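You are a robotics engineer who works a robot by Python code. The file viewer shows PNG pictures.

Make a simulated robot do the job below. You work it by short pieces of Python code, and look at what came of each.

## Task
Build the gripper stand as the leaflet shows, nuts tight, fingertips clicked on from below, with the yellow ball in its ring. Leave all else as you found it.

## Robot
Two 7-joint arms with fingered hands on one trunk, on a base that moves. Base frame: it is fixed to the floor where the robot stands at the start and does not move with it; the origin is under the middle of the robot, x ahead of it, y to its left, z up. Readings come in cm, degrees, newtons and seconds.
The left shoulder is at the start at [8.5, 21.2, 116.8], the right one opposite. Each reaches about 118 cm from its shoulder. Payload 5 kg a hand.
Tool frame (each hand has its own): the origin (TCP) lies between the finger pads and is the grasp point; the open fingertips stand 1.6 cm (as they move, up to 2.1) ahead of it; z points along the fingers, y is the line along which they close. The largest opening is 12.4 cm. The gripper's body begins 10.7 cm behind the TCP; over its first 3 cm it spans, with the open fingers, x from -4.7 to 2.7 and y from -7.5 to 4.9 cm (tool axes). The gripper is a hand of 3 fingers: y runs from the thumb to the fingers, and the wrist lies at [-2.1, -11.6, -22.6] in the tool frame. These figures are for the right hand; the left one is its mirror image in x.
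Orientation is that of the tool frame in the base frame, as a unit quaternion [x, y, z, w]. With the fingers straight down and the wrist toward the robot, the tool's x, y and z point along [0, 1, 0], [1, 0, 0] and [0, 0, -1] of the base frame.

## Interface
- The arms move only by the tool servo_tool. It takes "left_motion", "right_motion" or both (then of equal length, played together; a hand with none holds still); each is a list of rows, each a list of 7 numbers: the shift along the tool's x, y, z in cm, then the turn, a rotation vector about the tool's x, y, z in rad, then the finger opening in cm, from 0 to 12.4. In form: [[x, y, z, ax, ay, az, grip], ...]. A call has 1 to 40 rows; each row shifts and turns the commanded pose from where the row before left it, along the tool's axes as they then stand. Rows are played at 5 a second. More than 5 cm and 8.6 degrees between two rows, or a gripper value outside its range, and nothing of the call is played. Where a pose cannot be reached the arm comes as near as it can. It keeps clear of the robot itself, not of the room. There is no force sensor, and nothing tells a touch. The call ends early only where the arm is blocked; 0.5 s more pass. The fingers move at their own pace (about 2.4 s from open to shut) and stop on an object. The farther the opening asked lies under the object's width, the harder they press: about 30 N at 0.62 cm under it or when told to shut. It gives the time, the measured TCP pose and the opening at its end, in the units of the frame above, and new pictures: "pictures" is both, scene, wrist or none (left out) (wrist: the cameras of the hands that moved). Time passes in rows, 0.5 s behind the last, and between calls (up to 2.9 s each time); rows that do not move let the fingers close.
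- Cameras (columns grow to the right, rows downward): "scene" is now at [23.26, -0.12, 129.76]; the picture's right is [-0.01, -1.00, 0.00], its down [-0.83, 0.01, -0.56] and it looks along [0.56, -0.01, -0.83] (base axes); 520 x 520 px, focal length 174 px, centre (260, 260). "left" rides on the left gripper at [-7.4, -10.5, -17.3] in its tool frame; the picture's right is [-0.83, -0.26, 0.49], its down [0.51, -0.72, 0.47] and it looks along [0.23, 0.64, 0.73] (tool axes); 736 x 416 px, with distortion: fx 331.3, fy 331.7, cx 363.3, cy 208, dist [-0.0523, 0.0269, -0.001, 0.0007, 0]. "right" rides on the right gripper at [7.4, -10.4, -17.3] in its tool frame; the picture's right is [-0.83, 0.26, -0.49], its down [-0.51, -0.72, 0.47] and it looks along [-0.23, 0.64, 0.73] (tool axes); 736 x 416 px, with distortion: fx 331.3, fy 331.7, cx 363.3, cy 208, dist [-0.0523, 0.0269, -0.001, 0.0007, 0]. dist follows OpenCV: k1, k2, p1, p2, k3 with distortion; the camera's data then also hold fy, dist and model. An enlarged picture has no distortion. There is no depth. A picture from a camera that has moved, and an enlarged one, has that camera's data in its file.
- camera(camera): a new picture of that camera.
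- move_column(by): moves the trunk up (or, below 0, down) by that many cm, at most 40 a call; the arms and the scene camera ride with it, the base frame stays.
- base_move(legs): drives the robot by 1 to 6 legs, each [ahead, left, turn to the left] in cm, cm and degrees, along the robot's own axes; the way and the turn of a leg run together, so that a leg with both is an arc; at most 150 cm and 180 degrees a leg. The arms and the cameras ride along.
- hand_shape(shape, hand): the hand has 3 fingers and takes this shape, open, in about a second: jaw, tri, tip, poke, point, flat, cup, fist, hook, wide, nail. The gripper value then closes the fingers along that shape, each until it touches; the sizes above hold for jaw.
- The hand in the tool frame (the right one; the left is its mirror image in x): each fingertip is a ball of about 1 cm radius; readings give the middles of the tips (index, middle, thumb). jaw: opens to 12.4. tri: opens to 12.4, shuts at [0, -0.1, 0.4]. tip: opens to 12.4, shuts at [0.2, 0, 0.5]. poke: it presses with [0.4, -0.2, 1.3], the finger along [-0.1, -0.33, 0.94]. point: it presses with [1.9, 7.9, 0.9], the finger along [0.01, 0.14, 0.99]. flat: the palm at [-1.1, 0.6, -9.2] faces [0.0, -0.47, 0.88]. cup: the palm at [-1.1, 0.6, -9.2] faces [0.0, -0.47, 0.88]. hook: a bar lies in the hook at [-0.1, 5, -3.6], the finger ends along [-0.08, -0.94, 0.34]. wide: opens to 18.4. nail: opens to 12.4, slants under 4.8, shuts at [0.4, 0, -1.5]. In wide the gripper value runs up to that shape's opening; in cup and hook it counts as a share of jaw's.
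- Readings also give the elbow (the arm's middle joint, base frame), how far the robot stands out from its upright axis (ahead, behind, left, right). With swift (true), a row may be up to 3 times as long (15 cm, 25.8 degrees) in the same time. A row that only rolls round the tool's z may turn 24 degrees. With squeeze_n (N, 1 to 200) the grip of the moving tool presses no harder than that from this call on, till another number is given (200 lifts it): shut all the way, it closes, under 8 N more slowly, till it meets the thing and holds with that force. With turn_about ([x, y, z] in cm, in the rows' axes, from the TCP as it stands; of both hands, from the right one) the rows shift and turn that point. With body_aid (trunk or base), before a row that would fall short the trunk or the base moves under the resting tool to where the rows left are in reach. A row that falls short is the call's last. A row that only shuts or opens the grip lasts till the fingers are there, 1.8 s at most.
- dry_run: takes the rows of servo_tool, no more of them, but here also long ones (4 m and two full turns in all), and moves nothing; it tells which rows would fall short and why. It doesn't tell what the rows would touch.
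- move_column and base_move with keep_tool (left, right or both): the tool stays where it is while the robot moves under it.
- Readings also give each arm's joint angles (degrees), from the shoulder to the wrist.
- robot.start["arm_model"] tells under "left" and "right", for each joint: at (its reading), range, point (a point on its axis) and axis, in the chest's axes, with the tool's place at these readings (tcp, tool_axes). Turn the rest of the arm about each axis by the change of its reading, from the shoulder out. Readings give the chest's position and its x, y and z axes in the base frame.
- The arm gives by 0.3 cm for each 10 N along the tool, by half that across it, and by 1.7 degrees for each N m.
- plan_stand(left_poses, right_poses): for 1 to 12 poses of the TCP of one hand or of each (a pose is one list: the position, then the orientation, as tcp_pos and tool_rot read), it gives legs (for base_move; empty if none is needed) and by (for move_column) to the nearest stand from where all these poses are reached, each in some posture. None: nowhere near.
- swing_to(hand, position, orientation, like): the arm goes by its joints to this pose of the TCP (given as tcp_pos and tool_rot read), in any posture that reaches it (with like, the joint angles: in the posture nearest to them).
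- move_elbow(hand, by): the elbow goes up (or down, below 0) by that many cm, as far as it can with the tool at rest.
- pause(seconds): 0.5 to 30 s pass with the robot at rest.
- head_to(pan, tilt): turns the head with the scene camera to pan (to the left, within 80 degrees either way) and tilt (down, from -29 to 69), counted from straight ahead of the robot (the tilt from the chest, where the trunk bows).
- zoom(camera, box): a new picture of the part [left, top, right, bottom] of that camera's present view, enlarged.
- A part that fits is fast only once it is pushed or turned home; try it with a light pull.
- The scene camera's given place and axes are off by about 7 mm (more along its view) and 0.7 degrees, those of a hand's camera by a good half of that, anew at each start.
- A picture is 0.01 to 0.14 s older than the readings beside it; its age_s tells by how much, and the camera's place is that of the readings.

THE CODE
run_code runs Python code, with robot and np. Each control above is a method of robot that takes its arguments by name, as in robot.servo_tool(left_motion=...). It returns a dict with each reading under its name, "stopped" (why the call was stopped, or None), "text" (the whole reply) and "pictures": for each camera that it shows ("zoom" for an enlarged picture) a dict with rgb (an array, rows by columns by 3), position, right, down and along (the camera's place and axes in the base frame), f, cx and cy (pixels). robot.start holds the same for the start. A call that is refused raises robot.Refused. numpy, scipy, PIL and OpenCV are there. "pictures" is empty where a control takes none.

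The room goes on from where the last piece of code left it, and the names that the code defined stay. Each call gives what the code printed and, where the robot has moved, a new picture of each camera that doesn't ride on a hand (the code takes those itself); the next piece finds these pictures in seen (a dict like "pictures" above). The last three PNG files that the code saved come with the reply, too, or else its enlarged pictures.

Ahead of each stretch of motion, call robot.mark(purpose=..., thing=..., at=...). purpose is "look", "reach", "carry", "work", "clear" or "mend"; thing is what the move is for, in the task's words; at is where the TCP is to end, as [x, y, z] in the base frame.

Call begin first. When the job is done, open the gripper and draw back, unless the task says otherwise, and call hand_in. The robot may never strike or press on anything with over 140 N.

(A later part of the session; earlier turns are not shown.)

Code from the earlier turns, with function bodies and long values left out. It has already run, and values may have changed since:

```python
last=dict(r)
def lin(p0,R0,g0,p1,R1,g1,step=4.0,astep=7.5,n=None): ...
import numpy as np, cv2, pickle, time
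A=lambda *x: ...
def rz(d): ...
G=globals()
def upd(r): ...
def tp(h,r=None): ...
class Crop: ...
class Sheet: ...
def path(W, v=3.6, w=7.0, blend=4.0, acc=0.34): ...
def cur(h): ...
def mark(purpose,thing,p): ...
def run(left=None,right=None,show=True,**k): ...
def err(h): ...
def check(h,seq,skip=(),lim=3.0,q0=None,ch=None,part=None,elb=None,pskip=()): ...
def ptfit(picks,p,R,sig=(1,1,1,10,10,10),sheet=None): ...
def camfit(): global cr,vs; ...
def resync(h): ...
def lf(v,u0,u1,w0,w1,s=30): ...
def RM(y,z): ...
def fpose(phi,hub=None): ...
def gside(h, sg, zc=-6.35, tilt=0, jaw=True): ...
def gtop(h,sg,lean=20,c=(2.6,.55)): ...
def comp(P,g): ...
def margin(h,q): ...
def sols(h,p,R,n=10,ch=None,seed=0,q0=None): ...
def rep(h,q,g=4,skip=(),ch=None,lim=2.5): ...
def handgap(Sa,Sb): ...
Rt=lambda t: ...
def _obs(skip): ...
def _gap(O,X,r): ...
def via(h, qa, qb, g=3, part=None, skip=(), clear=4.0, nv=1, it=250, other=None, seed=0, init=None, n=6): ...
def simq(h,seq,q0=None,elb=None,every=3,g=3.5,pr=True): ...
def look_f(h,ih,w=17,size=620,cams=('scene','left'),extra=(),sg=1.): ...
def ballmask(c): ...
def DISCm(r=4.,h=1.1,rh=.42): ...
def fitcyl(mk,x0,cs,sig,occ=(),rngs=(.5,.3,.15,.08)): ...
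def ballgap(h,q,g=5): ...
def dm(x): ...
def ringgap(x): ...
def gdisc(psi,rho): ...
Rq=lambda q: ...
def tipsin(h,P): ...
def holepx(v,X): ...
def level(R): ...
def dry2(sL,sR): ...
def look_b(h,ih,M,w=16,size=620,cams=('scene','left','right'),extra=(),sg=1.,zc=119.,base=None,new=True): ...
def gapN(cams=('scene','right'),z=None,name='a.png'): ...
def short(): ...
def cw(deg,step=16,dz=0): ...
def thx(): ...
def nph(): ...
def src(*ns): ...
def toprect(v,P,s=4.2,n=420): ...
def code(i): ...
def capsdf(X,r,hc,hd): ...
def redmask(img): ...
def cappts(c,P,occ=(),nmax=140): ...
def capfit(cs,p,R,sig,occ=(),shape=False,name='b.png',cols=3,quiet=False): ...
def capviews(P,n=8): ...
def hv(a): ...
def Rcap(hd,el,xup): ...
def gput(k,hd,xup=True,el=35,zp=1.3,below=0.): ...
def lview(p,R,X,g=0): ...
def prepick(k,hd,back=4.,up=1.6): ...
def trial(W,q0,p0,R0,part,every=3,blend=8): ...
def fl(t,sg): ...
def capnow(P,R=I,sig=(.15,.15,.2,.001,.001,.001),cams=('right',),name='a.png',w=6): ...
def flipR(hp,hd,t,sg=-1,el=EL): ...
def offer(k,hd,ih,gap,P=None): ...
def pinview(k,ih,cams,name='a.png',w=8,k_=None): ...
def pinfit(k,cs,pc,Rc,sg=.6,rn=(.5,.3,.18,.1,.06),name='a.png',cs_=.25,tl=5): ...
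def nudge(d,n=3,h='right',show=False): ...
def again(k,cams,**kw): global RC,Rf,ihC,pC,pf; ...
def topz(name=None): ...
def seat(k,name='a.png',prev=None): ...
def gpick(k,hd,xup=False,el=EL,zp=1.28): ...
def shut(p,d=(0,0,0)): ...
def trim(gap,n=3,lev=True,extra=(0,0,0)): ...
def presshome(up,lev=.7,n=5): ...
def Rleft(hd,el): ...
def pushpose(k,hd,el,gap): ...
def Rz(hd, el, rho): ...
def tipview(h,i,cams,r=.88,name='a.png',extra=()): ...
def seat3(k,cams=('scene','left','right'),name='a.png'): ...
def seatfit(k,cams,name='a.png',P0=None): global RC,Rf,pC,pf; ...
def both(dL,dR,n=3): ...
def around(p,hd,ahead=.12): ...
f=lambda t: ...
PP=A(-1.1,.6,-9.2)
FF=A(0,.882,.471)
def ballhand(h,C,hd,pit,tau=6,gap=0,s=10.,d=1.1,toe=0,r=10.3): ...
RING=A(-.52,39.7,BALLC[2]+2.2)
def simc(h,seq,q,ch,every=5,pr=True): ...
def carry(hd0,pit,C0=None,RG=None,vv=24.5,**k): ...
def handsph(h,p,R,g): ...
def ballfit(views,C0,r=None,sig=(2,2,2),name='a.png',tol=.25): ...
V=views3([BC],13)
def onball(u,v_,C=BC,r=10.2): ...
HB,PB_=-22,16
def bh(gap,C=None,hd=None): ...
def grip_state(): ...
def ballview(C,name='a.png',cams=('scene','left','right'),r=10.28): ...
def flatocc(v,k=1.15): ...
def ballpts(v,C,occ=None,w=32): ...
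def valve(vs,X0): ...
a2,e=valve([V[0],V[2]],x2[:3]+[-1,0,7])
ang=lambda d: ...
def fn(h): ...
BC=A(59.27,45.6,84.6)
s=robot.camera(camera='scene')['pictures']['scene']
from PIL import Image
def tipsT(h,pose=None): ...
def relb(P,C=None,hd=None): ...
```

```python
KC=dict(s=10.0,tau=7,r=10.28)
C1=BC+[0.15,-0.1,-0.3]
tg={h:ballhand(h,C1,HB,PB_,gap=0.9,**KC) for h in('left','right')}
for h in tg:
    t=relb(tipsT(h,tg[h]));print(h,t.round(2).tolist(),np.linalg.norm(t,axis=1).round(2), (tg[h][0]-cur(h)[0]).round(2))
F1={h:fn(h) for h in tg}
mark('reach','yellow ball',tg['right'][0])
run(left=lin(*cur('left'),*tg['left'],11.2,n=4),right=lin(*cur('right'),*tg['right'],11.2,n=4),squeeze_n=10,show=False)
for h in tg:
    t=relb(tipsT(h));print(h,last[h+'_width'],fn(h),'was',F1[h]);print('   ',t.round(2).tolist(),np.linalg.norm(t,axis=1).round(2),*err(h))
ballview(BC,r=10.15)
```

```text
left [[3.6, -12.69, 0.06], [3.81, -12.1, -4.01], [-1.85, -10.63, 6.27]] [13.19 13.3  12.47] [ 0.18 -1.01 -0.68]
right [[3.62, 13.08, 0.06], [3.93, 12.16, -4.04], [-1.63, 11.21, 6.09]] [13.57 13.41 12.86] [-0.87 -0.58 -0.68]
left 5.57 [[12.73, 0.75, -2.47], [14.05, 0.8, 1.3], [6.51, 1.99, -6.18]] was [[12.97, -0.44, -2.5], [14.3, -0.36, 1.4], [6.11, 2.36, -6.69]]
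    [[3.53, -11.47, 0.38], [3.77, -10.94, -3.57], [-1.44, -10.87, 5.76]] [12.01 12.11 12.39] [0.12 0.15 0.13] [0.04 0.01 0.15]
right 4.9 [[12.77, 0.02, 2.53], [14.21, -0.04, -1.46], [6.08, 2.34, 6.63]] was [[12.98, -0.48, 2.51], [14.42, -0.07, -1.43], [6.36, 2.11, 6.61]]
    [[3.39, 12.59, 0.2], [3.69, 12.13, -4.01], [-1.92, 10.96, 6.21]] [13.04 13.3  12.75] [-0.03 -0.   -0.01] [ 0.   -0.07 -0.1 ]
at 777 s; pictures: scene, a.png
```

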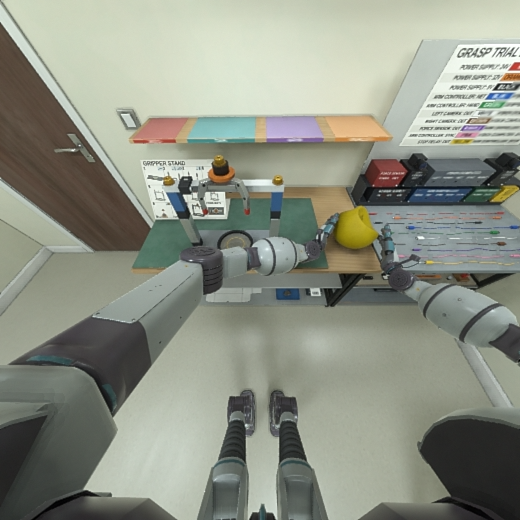

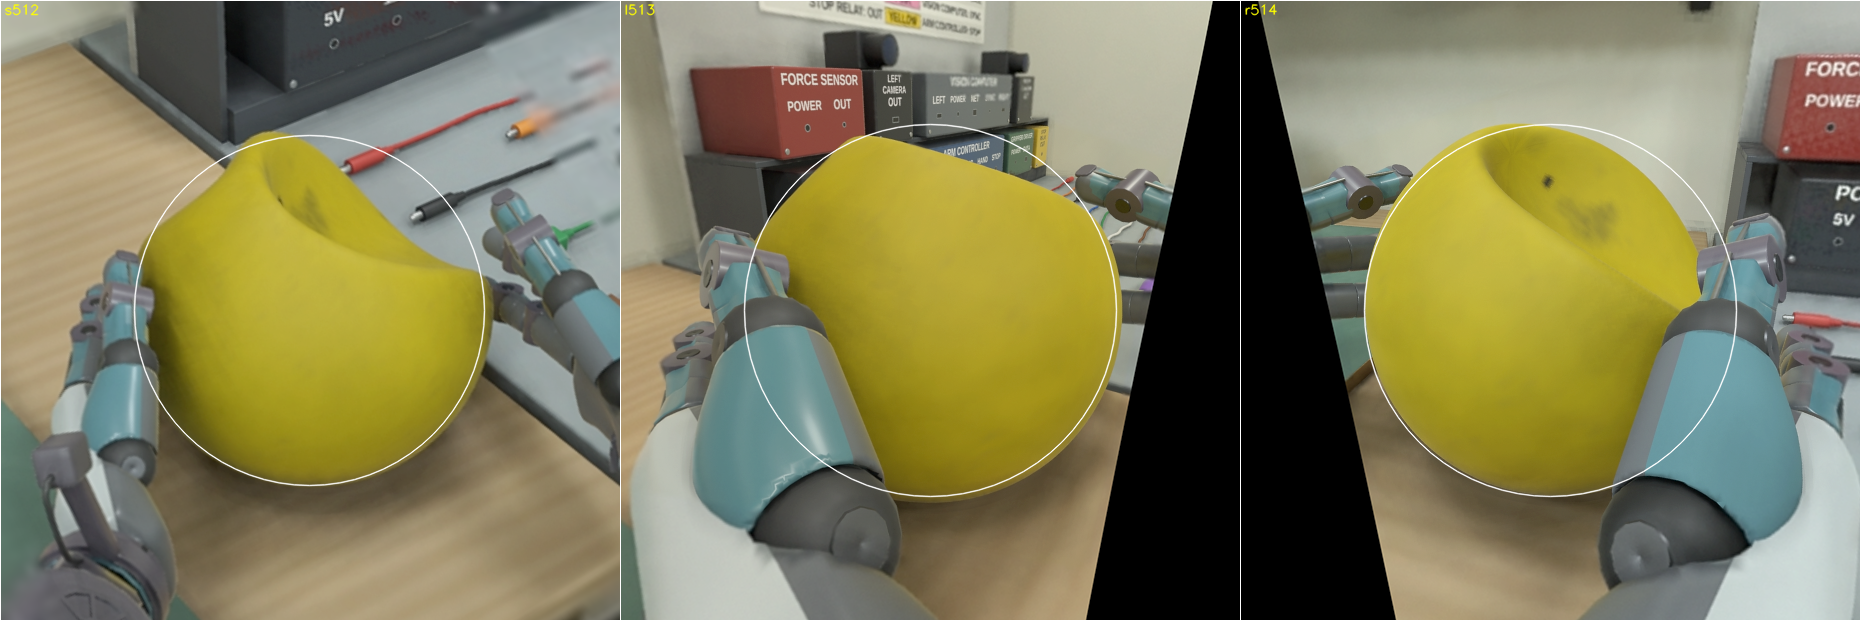

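```python
r=robot.camera(camera='scene');print([k for k in r.keys()])
upd(r) if 'left_fingertips' in r else None
for h in tg:
    t=relb(tipsT(h));print(h,last[h+'_width'],fn(h));print('   ',t.round(2).tolist(),np.linalg.norm(t,axis=1).round(2),*err(h))
print(last['clock'])
```

```text
['stopped', 'text', 'taken', 'pictures']
left 5.57 [[12.73, 0.75, -2.47], [14.05, 0.8, 1.3], [6.51, 1.99, -6.18]]
    [[3.53, -11.47, 0.38], [3.77, -10.94, -3.57], [-1.44, -10.87, 5.76]] [12.01 12.11 12.39] [0.12 0.15 0.13] [0.04 0.01 0.15]
right 4.9 [[12.77, 0.02, 2.53], [14.21, -0.04, -1.46], [6.08, 2.34, 6.63]]
    [[3.39, 12.59, 0.2], [3.69, 12.13, -4.01], [-1.92, 10.96, 6.21]] [13.04 13.3  12.75] [-0.03 -0.   -0.01] [ 0.   -0.07 -0.1 ]
777.2
at 777 s; pictures: none, as the robot has not moved
```

```python
def rep2():
    for h in('left','right'):
        t=relb(tipsT(h));print(h,last[h+'_width'],fn(h));print('   ',t.round(2).tolist(),np.linalg.norm(t,axis=1).round(2),*err(h))
tg={'left':ballhand('left',C1,HB,PB_,gap=0.7,**KC),'right':ballhand('right',C1,HB,PB_,gap=0.4,**KC)}
mark('reach','yellow ball',tg['right'][0])
run(left=lin(*cur('left'),*tg['left'],9.2,n=4)+[(*tg['left'],9.2)],right=lin(*cur('right'),*tg['right'],9.2,n=4)+[(*tg['right'],9.2)],squeeze_n=10,show=False)
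rep2();print(last['stopped'])
ballview(BC,r=10.15)
```

```text
left 4.44 [[12.39, 1.5, -2.35], [13.93, 1.39, 1.31], [6.52, 1.91, -5.99]]
    [[3.13, -10.57, 0.42], [3.62, -10.2, -3.51], [-1.53, -10.74, 5.53]] [11.03 11.38 12.18] [0.12 0.14 0.05] [0.15 0.   0.41]
right 4.32 [[12.63, 0.86, 2.55], [14.07, 0.94, -1.42], [6.18, 2.29, 6.74]]
    [[3.34, 11.2, 0.3], [3.64, 10.61, -3.87], [-1.73, 10.47, 6.22]] [11.69 11.86 12.3 ] [-0.06  0.09 -0.13] [ 0.   -0.07 -0.1 ]
None
at 779 s; pictures: scene, a.png
```

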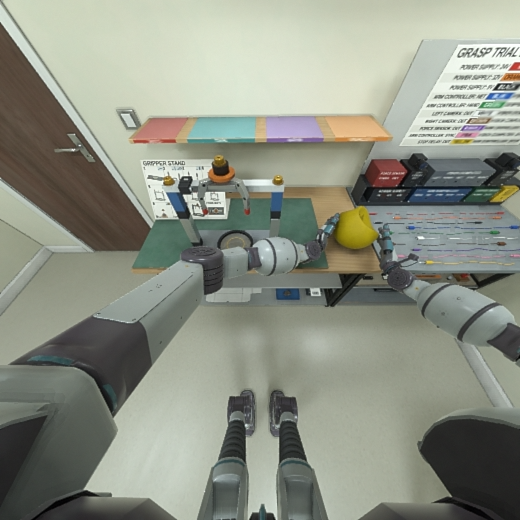

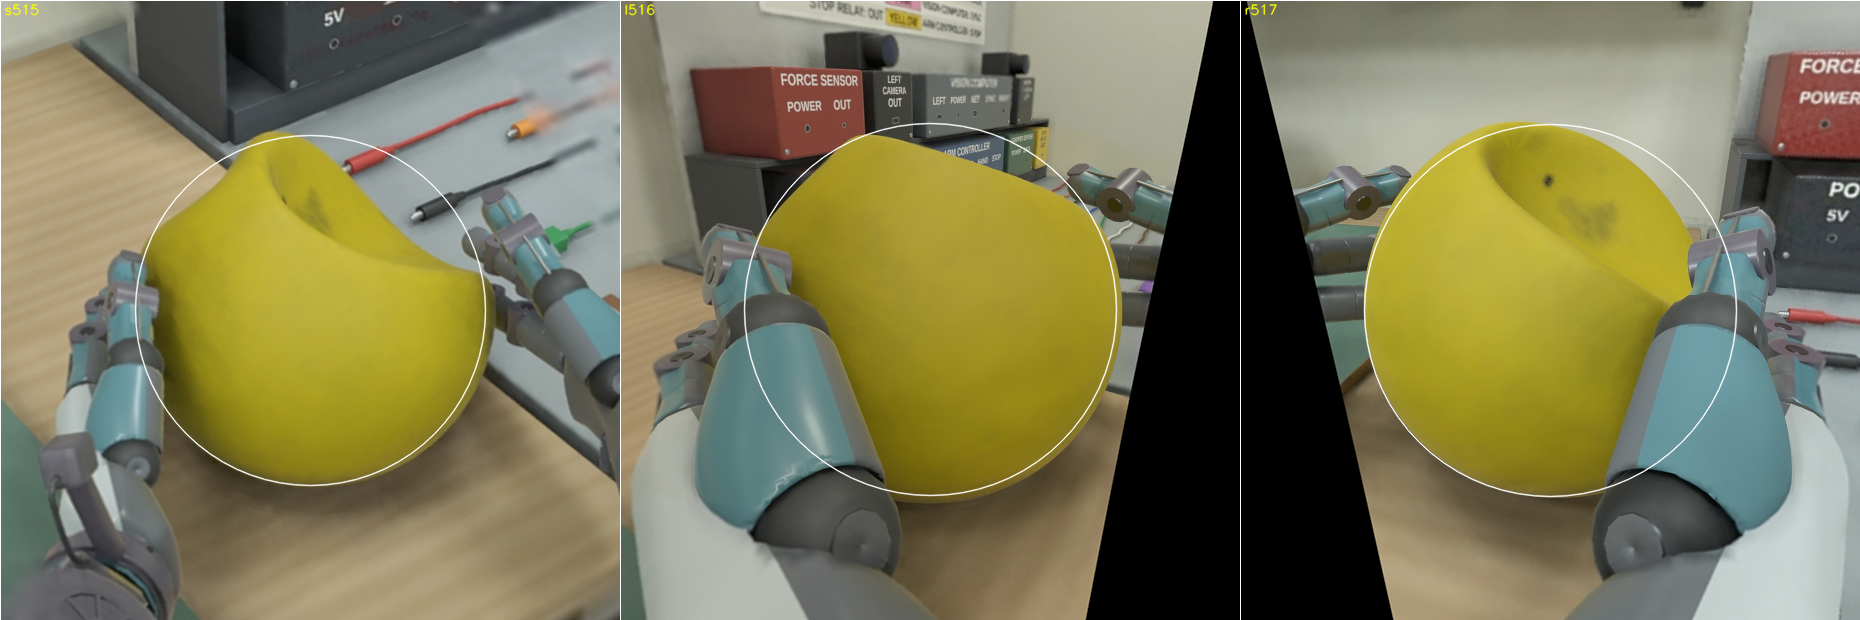

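```python
BC=BC+0.15*hv(HB-90)
fwv=hv(HB);rt=hv(HB-90)
sh_={'left':-2.2*fwv-0.55*rt+A(0,0,-.3),'right':-2.3*fwv+0.3*rt+A(0,0,-.35)}
tg={h:(cur(h)[0]+sh_[h],cur(h)[1]) for h in sh_}
for h in tg:
    t=relb(tipsT(h)+sh_[h]);print(h,t.round(2).tolist(),np.linalg.norm(t,axis=1).round(2))
G['SHAPE']={'left':'flat','right':'flat'}
sq={h:path([cur(h),(cur(h)[0]+sh_[h]*.4+(sh_[h]@rt)*rt*.5,cur(h)[1],9.2),(*tg[h],9.2)],v=1.0,blend=1) for h in tg}
print([len(s) for s in sq.values()])
for h in tg: print(check(h,sq[h]))
```

```text
left [[0.93, -11.27, 0.12], [1.42, -10.9, -3.81], [-3.73, -11.44, 5.23]] [11.31 11.63 13.12]
right [[1.04, 11.35, -0.05], [1.34, 10.76, -4.22], [-4.03, 10.62, 5.87]] [11.39 11.63 12.78]
[5, 5]
left 5 rows ikerr 0.0 end J [  77.    1. -105.   64.  -52.  -26. -130.] elb [ -5.  11. 108.] | gaps: table 1.8(ftip@4)
[  77.39    1.06 -104.79   63.72  -51.93  -25.77 -130.33]
right 5 rows ikerr 0.0 end J [  27.   66.  -45.   92.  -77.  -24. -113.] elb [ 77. -24. 111.] | gaps: table 1.8(ftip@4)
[  27.4    65.55  -45.09   91.57  -77.26  -24.35 -112.81]
at 779 s; pictures: none, as the robot has not moved
```

```python
mark('reach','yellow ball',tg['right'][0])
sq2={h:sq[h]+[(*tg[h],g) for g in(8.2,7.0,6.0,6.0,6.0)] for h in tg}
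run(left=sq2['left'],right=sq2['right'],squeeze_n=15,show=False)
rep2();print(last['stopped'])
ballview(BC,r=10.15)
```

```text
left 4.02 [[12.55, 1.34, -2.39], [13.66, 2.34, 1.25], [6.22, 2.2, -6.68]]
    [[1.21, -11.45, -0.04], [1.29, -10.01, -3.7], [-3.71, -11.26, 5.88]] [11.51 10.75 13.23] [ 0.14  0.25 -0.08] [0.09 0.15 0.39]
right 3.0 [[12.32, 1.95, 2.42], [13.65, 1.96, -1.3], [6.12, 2.29, 6.69]]
    [[0.72, 10.56, 0.37], [1.0, 10.09, -3.54], [-4.08, 10.88, 6.17]] [10.59 10.74 13.15] [0.21 0.02 0.16] [-0.04 -0.33 -0.24]
None
at 785 s; pictures: scene, a.png
```

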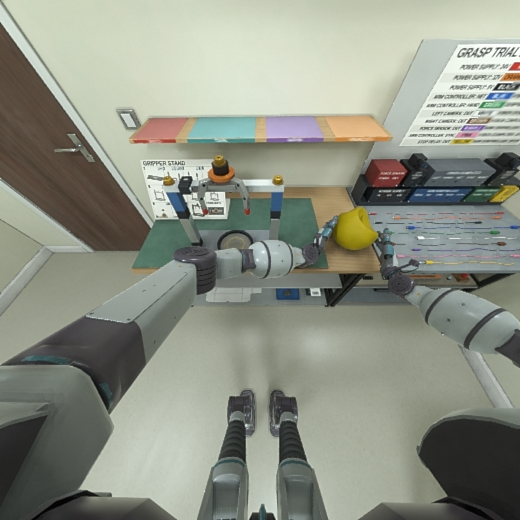

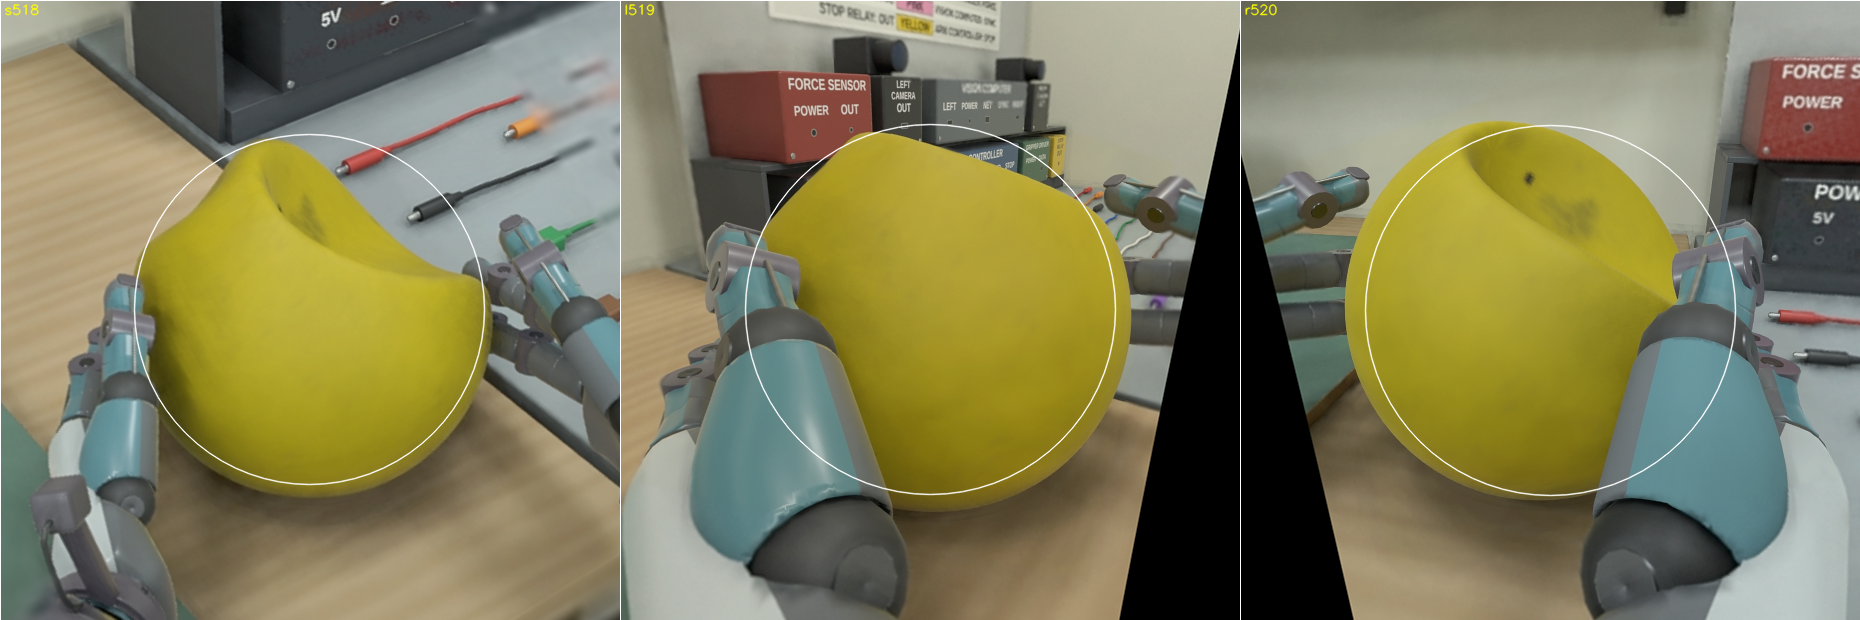

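```python
x=ballfit(V,BC-0.8*fwv,r=10.15,name='a.png');BC2=x[:3];print(relb(BC2))
cs=[]
for h in('left','right'):
    P=tipsT(h)[:2].mean(0)
    for v in V:
        try:
            c=Crop(v,P,14,(460,460),gamma=.7,up=(0,0,1));cs.append(c)
        except Exception as e: print(e)
Sheet(cs,3,'b.png')
for h in('left','right'):
    t=relb(tipsT(h),BC2);print(h,t.round(2).tolist(),np.linalg.norm(t,axis=1).round(2))
```

```text
ball [58.87 44.68 84.73 10.15] inl 0.49
[[-1.   -0.18  0.13]]
left [[2.21, -11.27, -0.17], [2.29, -9.83, -3.83], [-2.71, -11.08, 5.75]] [11.48 10.79 12.78]
right [[1.73, 10.74, 0.24], [2.0, 10.27, -3.67], [-3.08, 11.06, 6.04]] [10.88 11.09 12.97]
at 785 s; pictures: b.png
```

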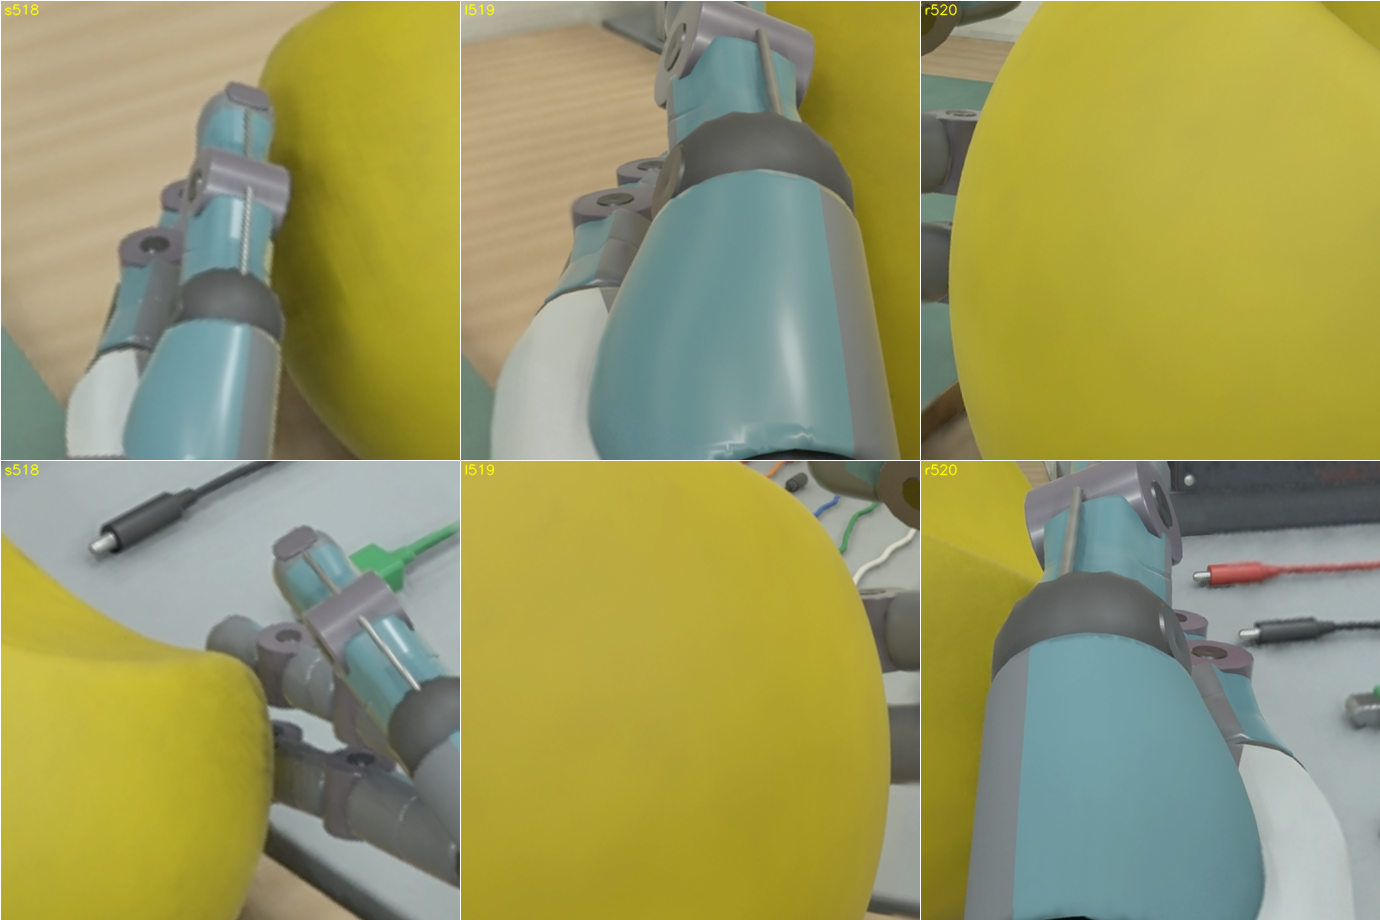

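```python
BC=BC2.copy()
mark('reach','yellow ball',cur('right')[0])
cL=cur('left');cR=cur('right')
run(left=[(cL[0],cL[1],5.0)]*3,right=[(cR[0],cR[1],4.0)]*3,squeeze_n=15,show=False)
rep2();print(last['stopped'],last['clock'])
ballview(BC,r=10.15)
```

```text
left 2.33 [[11.98, 2.44, -2.13], [13.31, 2.68, 1.38], [6.13, 2.29, -6.81]]
    [[1.39, -10.52, -0.09], [1.72, -9.85, -3.77], [-2.98, -11.33, 5.95]] [10.61 10.68 13.14] [-0.17  0.22 -0.03] [0.07 0.07 1.  ]
right 2.01 [[11.71, 2.92, 2.17], [13.2, 3.01, -1.4], [6.12, 2.29, 6.69]]
    [[0.99, 9.84, 0.1], [1.45, 9.31, -3.71], [-3.17, 11.08, 5.86]] [ 9.89 10.13 12.93] [ 0.19 -0.02 -0.02] [-0.17 -0.38 -0.75]
None 787.1
at 787 s; pictures: scene, a.png
```

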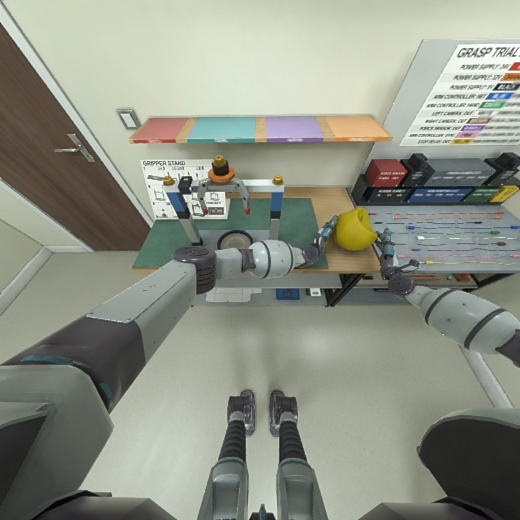

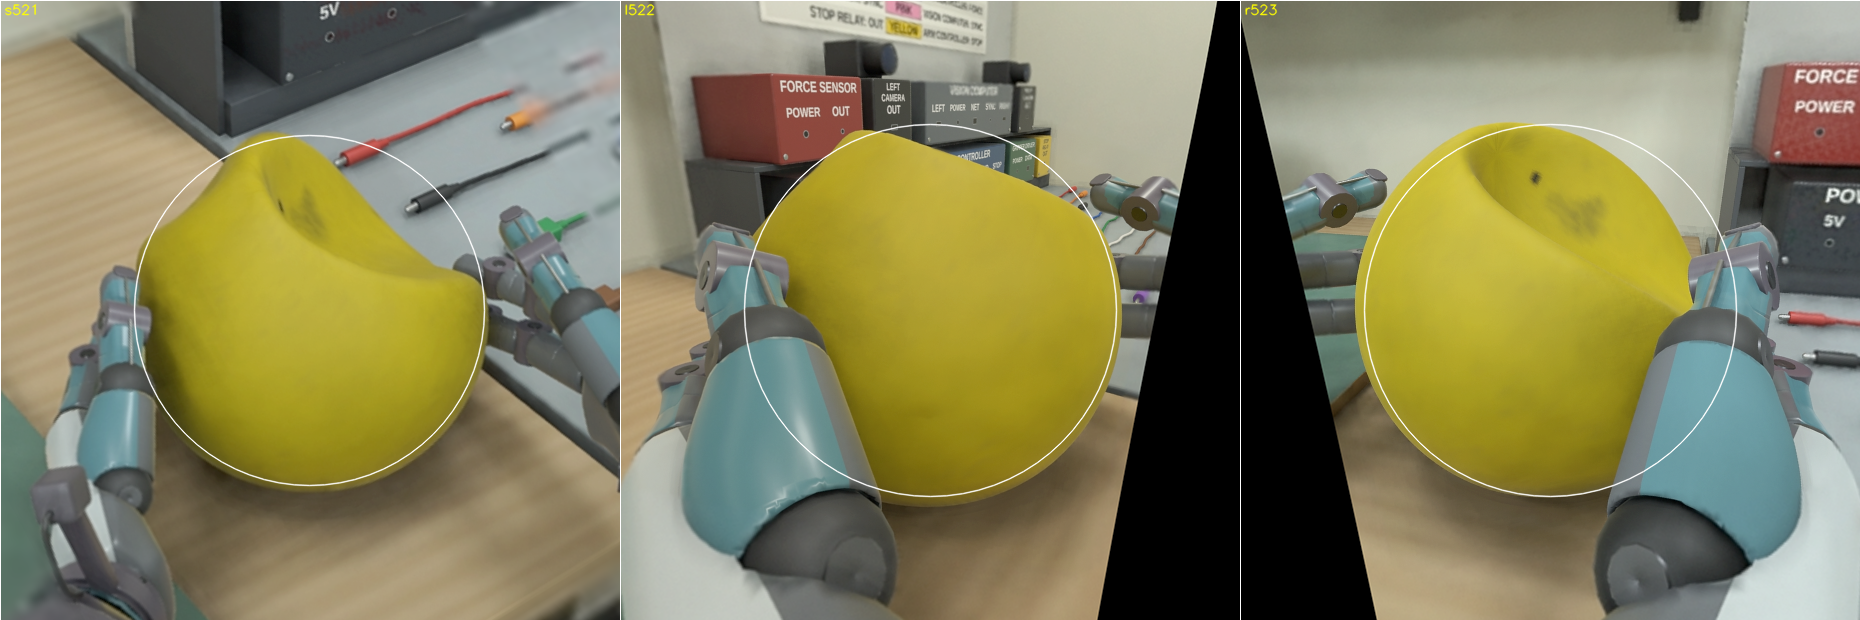

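```python
mark('reach','yellow ball',cur('right')[0]-0.4*rt)
cL=cur('left');cR=cur('right')
run(left=lin(*cL,cL[0]+0.4*rt,cL[1],cL[2],n=3),right=lin(*cR,cR[0]-0.4*rt,cR[1],cR[2],n=3),squeeze_n=30,show=False)
rep2();print(last['stopped'],last['clock'],[round(float(err(h)[0]@rt),2) for h in('left','right')])
ballview(BC,r=10.15)
x=ballfit(V,BC-0.2*fwv,r=10.15,name='b.png');BC2=x[:3];print(relb(BC2))
X0=BC2+A(3,0.5,4.5)
Xv,e=valve([V[0],V[2]],a2 if False else X0);print(Xv.round(2),e,ang(Xv-BC2))
```

```text
left 2.42 [[12.09, 2.4, -2.16], [13.43, 2.62, 1.33], [6.13, 2.29, -6.81]]
    [[1.54, -10.21, -0.03], [1.89, -9.55, -3.7], [-2.96, -10.93, 6.0]] [10.32 10.41 12.82] [-0.13  0.28  0.  ] [0.25 0.1  1.33]
right 2.06 [[11.72, 3.01, 2.19], [13.04, 3.19, -1.28], [6.12, 2.29, 6.69]]
    [[1.11, 9.67, 0.02], [1.45, 9.08, -3.63], [-3.09, 10.97, 5.75]] [ 9.73  9.89 12.77] [ 0.51 -0.01 -0.16] [-0.06 -0.58 -0.97]
None 788.2 [-0.23, 0.48]
ball [58.5  44.39 84.78 10.15] inl 0.49
[[-0.41 -0.24  0.06]]
[57.73 45.89 92.12] [0.08 0.08] -8.521614736201373
at 788 s; pictures: scene, a.png, c.png
```

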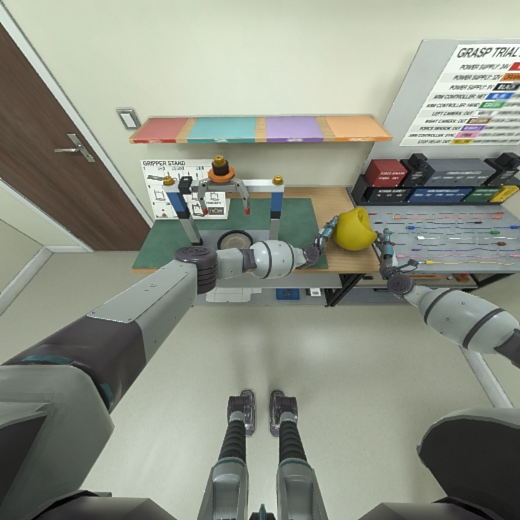

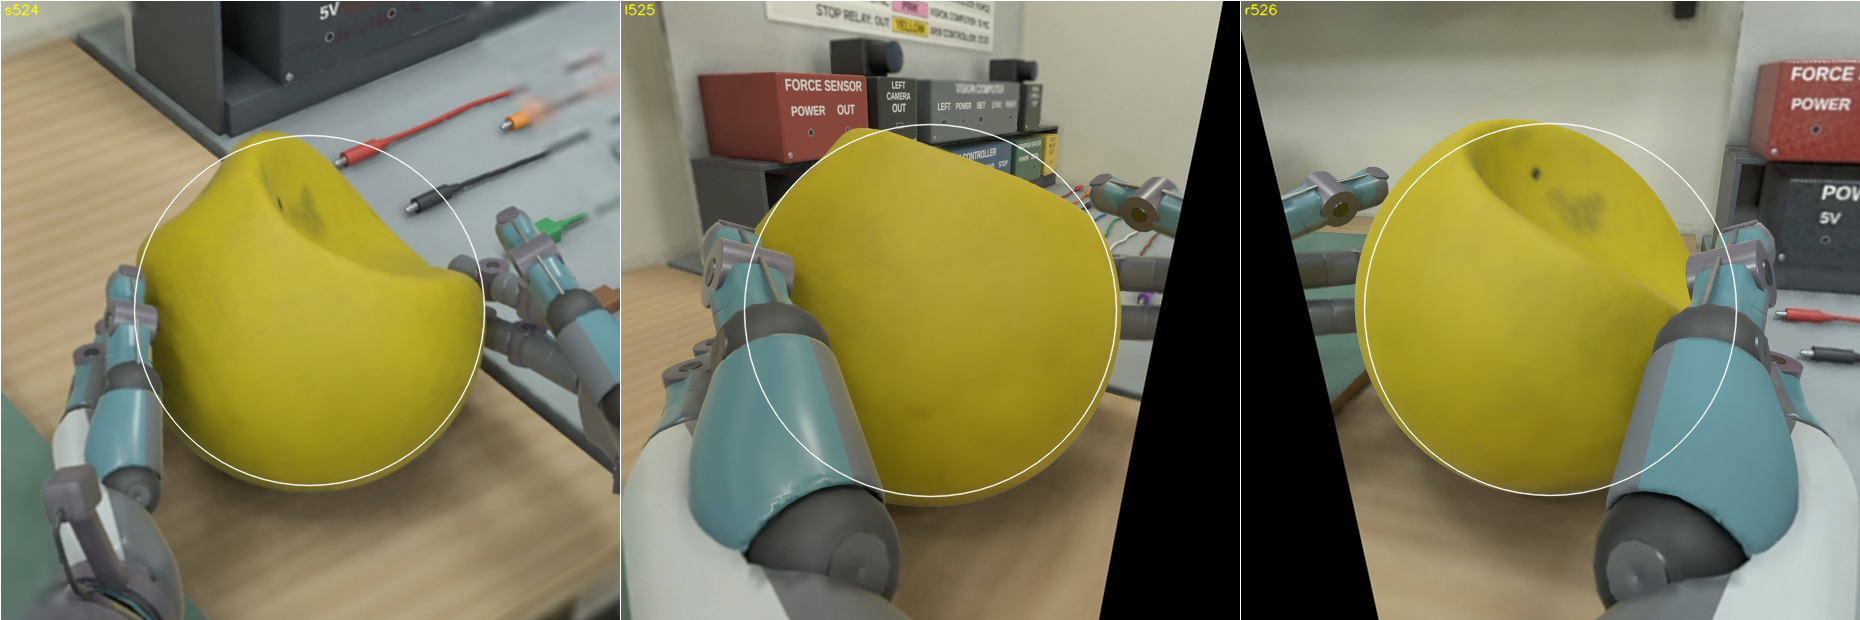

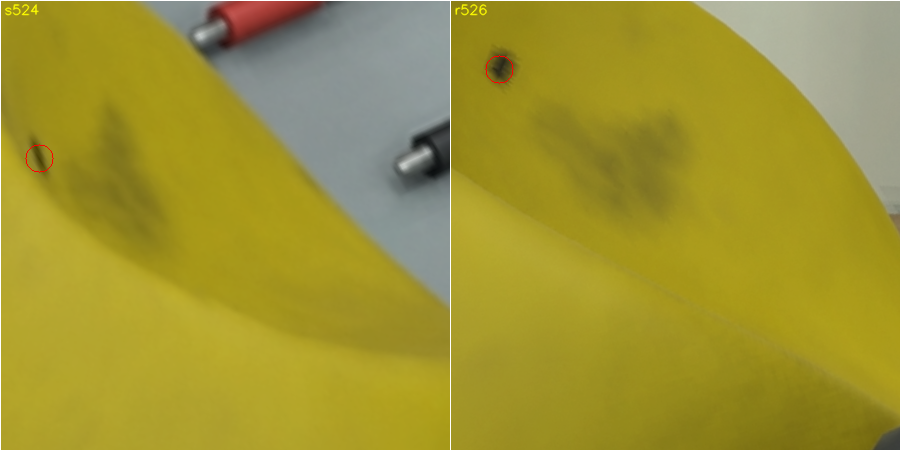

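```python
BC=BC2.copy();Xv0=Xv.copy()
mark('carry','yellow ball',cur('right')[0]+[0,0,4])
cL=cur('left');cR=cur('right');d=A(0,0,4.0)
def ease(c,d,n): return [(c[0]+d*(1-np.cos(np.pi*(i+1)/n))/2,c[1],c[2]) for i in range(n)]
run(left=ease(cL,d,7),right=ease(cR,d,7),show=False)
BC=BC+d
rep2();print(last['stopped'],last['clock'],[round(float(err(h)[0]@rt),2) for h in('left','right')])
ballview(BC,r=10.15)
x=ballfit(V,BC,r=10.15,name='b.png');BC2=x[:3];print(relb(BC2))
Xv,e=valve([V[0],V[2]],Xv0+d);print((Xv-Xv0).round(2),e,ang(Xv-BC2))
```

```text
left 2.37 [[11.96, 2.53, -2.3], [13.43, 2.62, 1.33], [6.13, 2.29, -6.81]]
    [[1.87, -9.99, -0.04], [2.3, -9.44, -3.89], [-2.52, -10.84, 5.83]] [10.16 10.47 12.56] [-0.25  0.34 -0.1 ] [0.06 0.11 1.31]
right 1.92 [[11.65, 3.08, 2.26], [13.01, 3.29, -1.45], [6.12, 2.29, 6.69]]
    [[1.25, 9.73, -0.08], [1.52, 9.09, -3.97], [-2.84, 11.11, 5.6]] [ 9.81 10.04 12.76] [ 0.34 -0.18 -0.21] [-0.59 -0.34 -0.88]
None 790.2 [-0.36, 0.38]
ball [58.3  43.88 88.4  10.15] inl 0.42
[[-0.55  0.01 -0.39]]
[-0.2  -1.    3.61] [0.05 0.05] -5.033206027669085
at 790 s; pictures: scene, a.png, c.png
```

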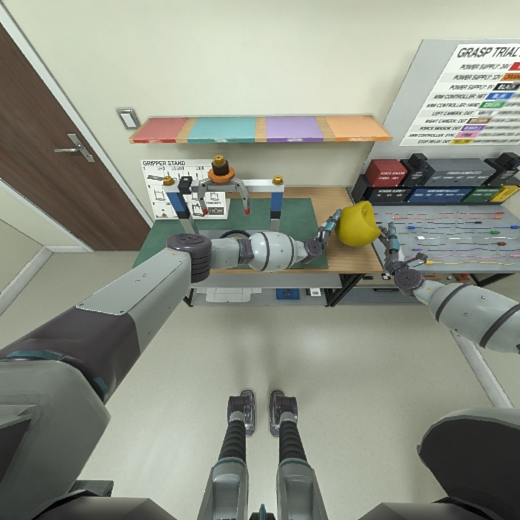

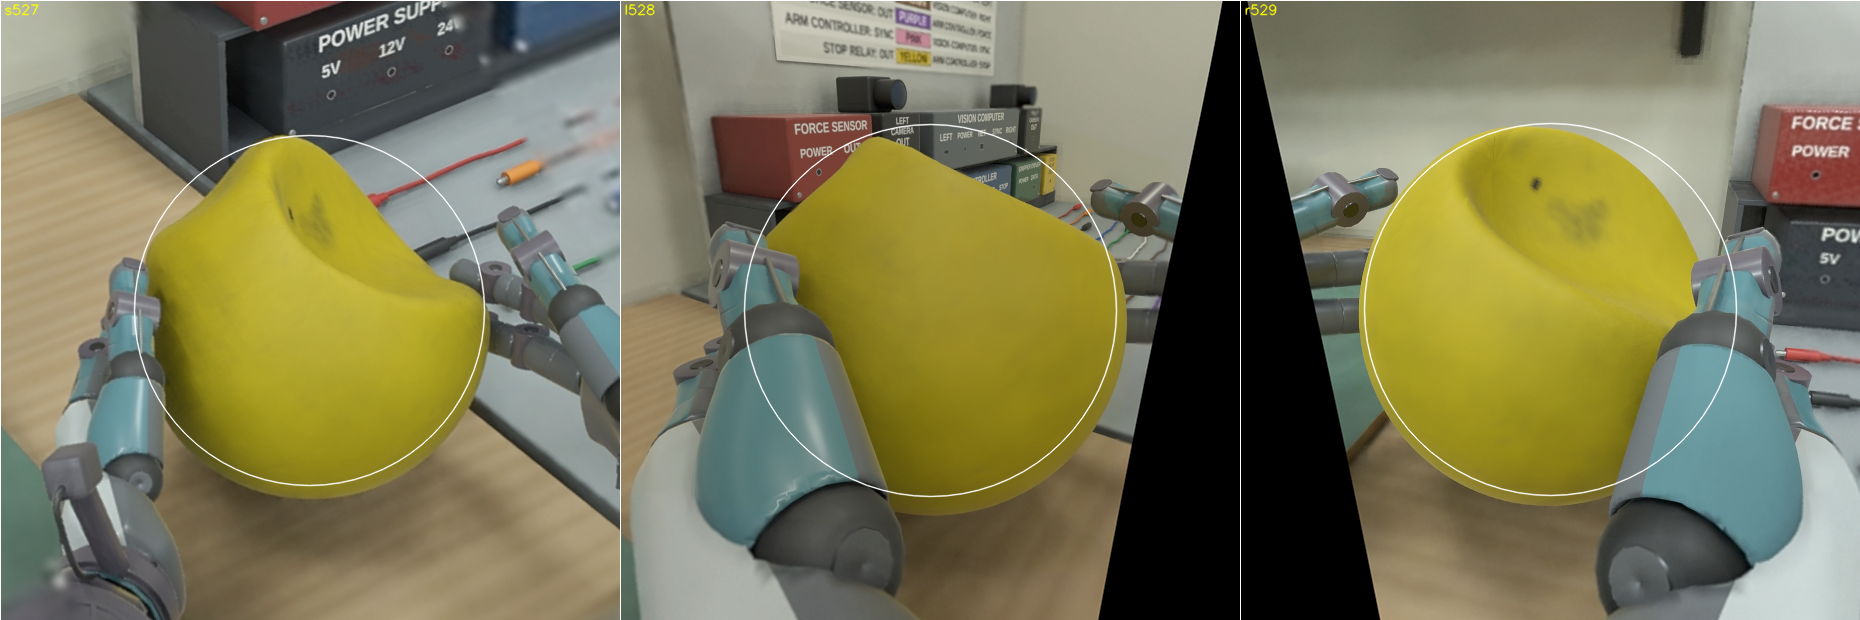

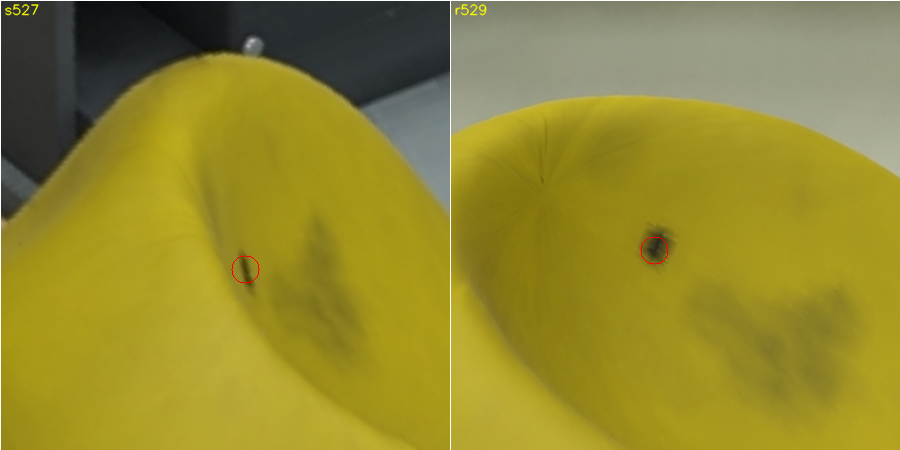

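```python
Xv1=Xv.copy();BC1=BC2.copy()
ballview(BC,r=10.15)
x=ballfit(V,BC1,r=10.15,name='b.png');BC2=x[:3];print(relb(BC2))
Xv,e=valve([V[0],V[2]],Xv1);print((Xv-Xv1).round(2),e,ang(Xv-BC2))
r=robot.camera(camera='scene');print(r['text'],r['taken'])
```

```text
ball [58.3  43.89 88.39 10.15] inl 0.42
[[-0.54  0.   -0.39]]
[0.44 2.78 1.3 ] [2.01 2.01] -21.352961759587284
taken
at 790 s; pictures: a.png, c.png
```

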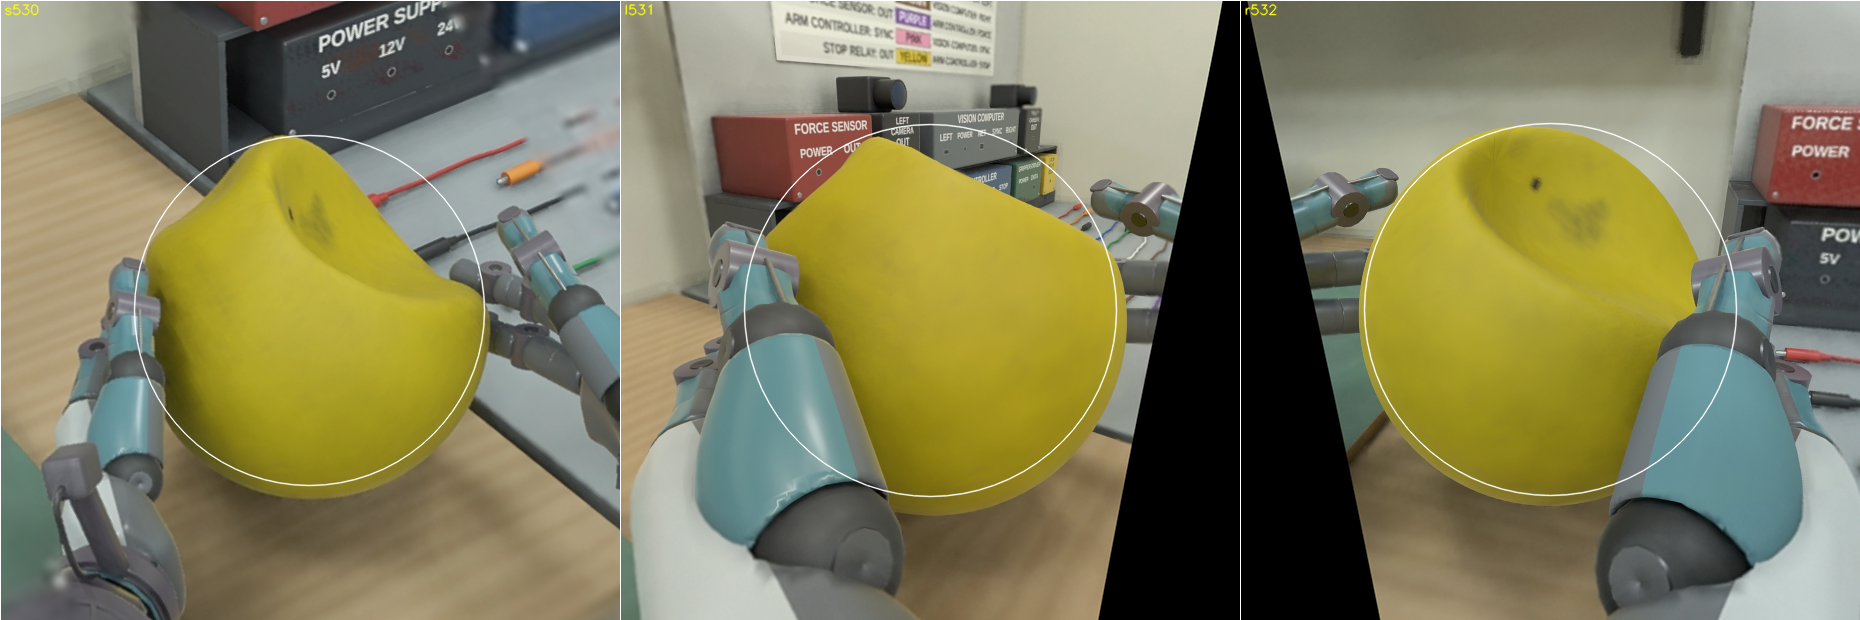

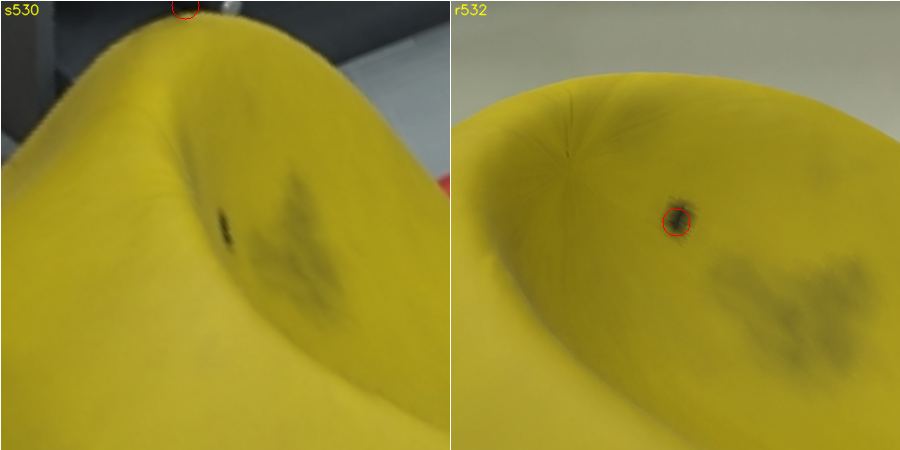

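```python
BCg=BC1.copy();HBg=-22.
GR0={h:cur(h) for h in('left','right')}
def hands(C,hd,dR=None):
    Q=rz(hd-HBg) if dR is None else dR*rz(hd-HBg)
    return {h:(A(C)+Q.apply(GR0[h][0]-BCg),Q*GR0[h][1],GR0[h][2]) for h in GR0}
def bpath(W,v=3.0,blend=6):
    s=path([(A(p),rz(a),0) for p,a in W],v=v,blend=blend);G['ballpath']=[x[0] for x in s]
    H=[hands(p,np.degrees(R.as_rotvec()[2])) for p,R,_ in s]
    return {h:[x[h] for x in H] for h in GR0}
zc=89.6
W=[(BCg,-22),(A(42,29,zc),-17),(A(24,25,zc),-9),(A(6,25.2,zc),-1),(A(RING[0],31,zc),0),(A(RING[0],RING[1],zc),0)]
S=bpath(W);bp=np.array(ballpath);print(len(bp));print(bp.round(1).tolist())
print(RING,OBST.keys() if isinstance(OBST,dict) else OBST)
def boxd(P,lo,hi): return np.linalg.norm(np.maximum(0,np.maximum(A(lo)-P,P-A(hi))),axis=-1)
print('ball-post gap',(boxd(bp,(16.55,38,77),(20.6,42,115))-10.3).min().round(2))
for h in S: check(h,S[h])
print(dry2(S['left'],S['right']))
```

```text
28
[[57.7, 43.3, 88.4], [56.4, 42.1, 88.5], [54.4, 40.3, 88.7], [52.2, 38.3, 88.8], [50.1, 36.4, 89.0], [47.9, 34.4, 89.2], [45.8, 32.5, 89.3], [43.4, 30.7, 89.4], [40.9, 29.3, 89.5], [38.2, 28.2, 89.6], [35.4, 27.5, 89.6], [32.5, 26.9, 89.6], [29.7, 26.3, 89.6], [26.8, 25.7, 89.6], [23.9, 25.3, 89.6], [21.0, 25.1, 89.6], [18.1, 25.1, 89.6], [15.2, 25.1, 89.6], [12.3, 25.1, 89.6], [9.3, 25.3, 89.6], [6.5, 25.9, 89.6], [3.9, 27.2, 89.6], [1.7, 29.1, 89.6], [0.1, 31.5, 89.6], [-0.5, 34.4, 89.6], [-0.5, 37.1, 89.6], [-0.5, 38.9, 89.6], [-0.5, 39.7, 89.6]]
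[-0.52 39.7  86.55] dict_keys(['table', 'plate', 'shelf', 'leaflet', 'postL', 'postR', 'wall', 'rig', 'blueR', 'blueL', 'beam', 'hub', 'f90', 'f210', 'f330', 'disc', 'cap90', 'cap210', 'cap330'])
ball-post gap 2.59
left 28 rows ikerr 0.0 end J [  70.   62.  -96.  109.  -61.  -34. -128.] elb [-49. -10. 116.] | gaps: 
right 28 rows ikerr 0.0 end J [  84.   32. -115.  107.  -36.  -59. -142.] elb [ 57.   8. 114.] | gaps: 
every row is in reach
left fingertips at the last pose, as now bent (base frame): [[16.1, 40.1, 89.8], [16.8, 40.1, 86.1], [12.8, 37.0, 95.8]]
right fingertips at the last pose, as now bent (base frame): [[31.0, 29.0, 90.1], [30.7, 29.6, 86.3], [29.9, 24.8, 95.8]]
True
at 790 s; pictures: scene
```

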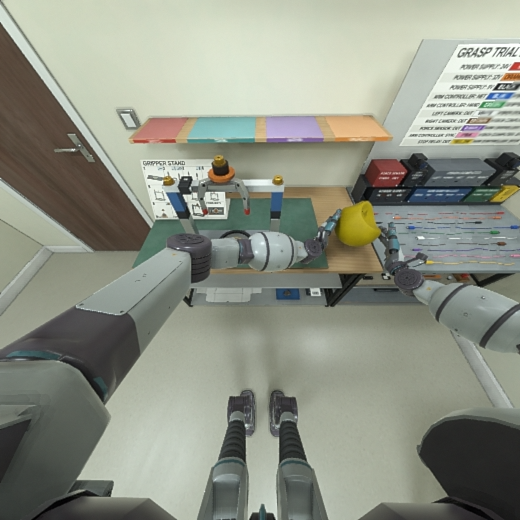

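```python
Cm=A(42,29.8,89.5)
S=bpath([(BCg,-22),(Cm,-17)],v=2.8)
mark('carry','yellow ball',S['right'][-1][0])
run(left=S['left'],right=S['right'],show=False)
BC=Cm.copy();HB=-17
rep2();print(len(S['left']),last['stopped'],last['clock'],[round(float(err(h)[0]@hv(HB-90)),2) for h in('left','right')])
ballview(BC,r=10.15)
x=ballfit(V,BC,r=10.15,name='b.png');BC2=x[:3];print(relb(BC2))
Xp=BC+rz(5).apply(Xv1-BCg);Xv,e=valve([V[0],V[2]],Xp+[0.5,0,-1.5]);print(relb(Xv,Xp),e)
```

```text
left 2.56 [[11.93, 2.4, -2.27], [13.55, 2.53, 1.4], [6.13, 2.29, -6.81]]
    [[2.26, -10.13, 0.19], [2.8, -9.54, -3.74], [-2.06, -10.87, 6.11]] [10.38 10.62 12.64] [-0.34  0.2  -0.17] [-0.25  0.13  1.18]
right 1.95 [[11.68, 3.06, 2.19], [12.98, 3.3, -1.31], [6.12, 2.29, 6.69]]
    [[1.74, 9.68, 0.38], [2.03, 9.03, -3.3], [-2.36, 11.01, 6.14]] [ 9.84  9.82 12.83] [ 0.25 -0.15 -0.08] [-0.56 -0.46 -1.16]
10 None 792.8 [-0.38, 0.28]
ball [41.81 29.82 89.47 10.15] inl 0.54
[[-0.04 -0.19 -0.03]]
[[-0.88 -0.35 -0.18]] [0.05 0.05]
at 793 s; pictures: scene, a.png, c.png
```

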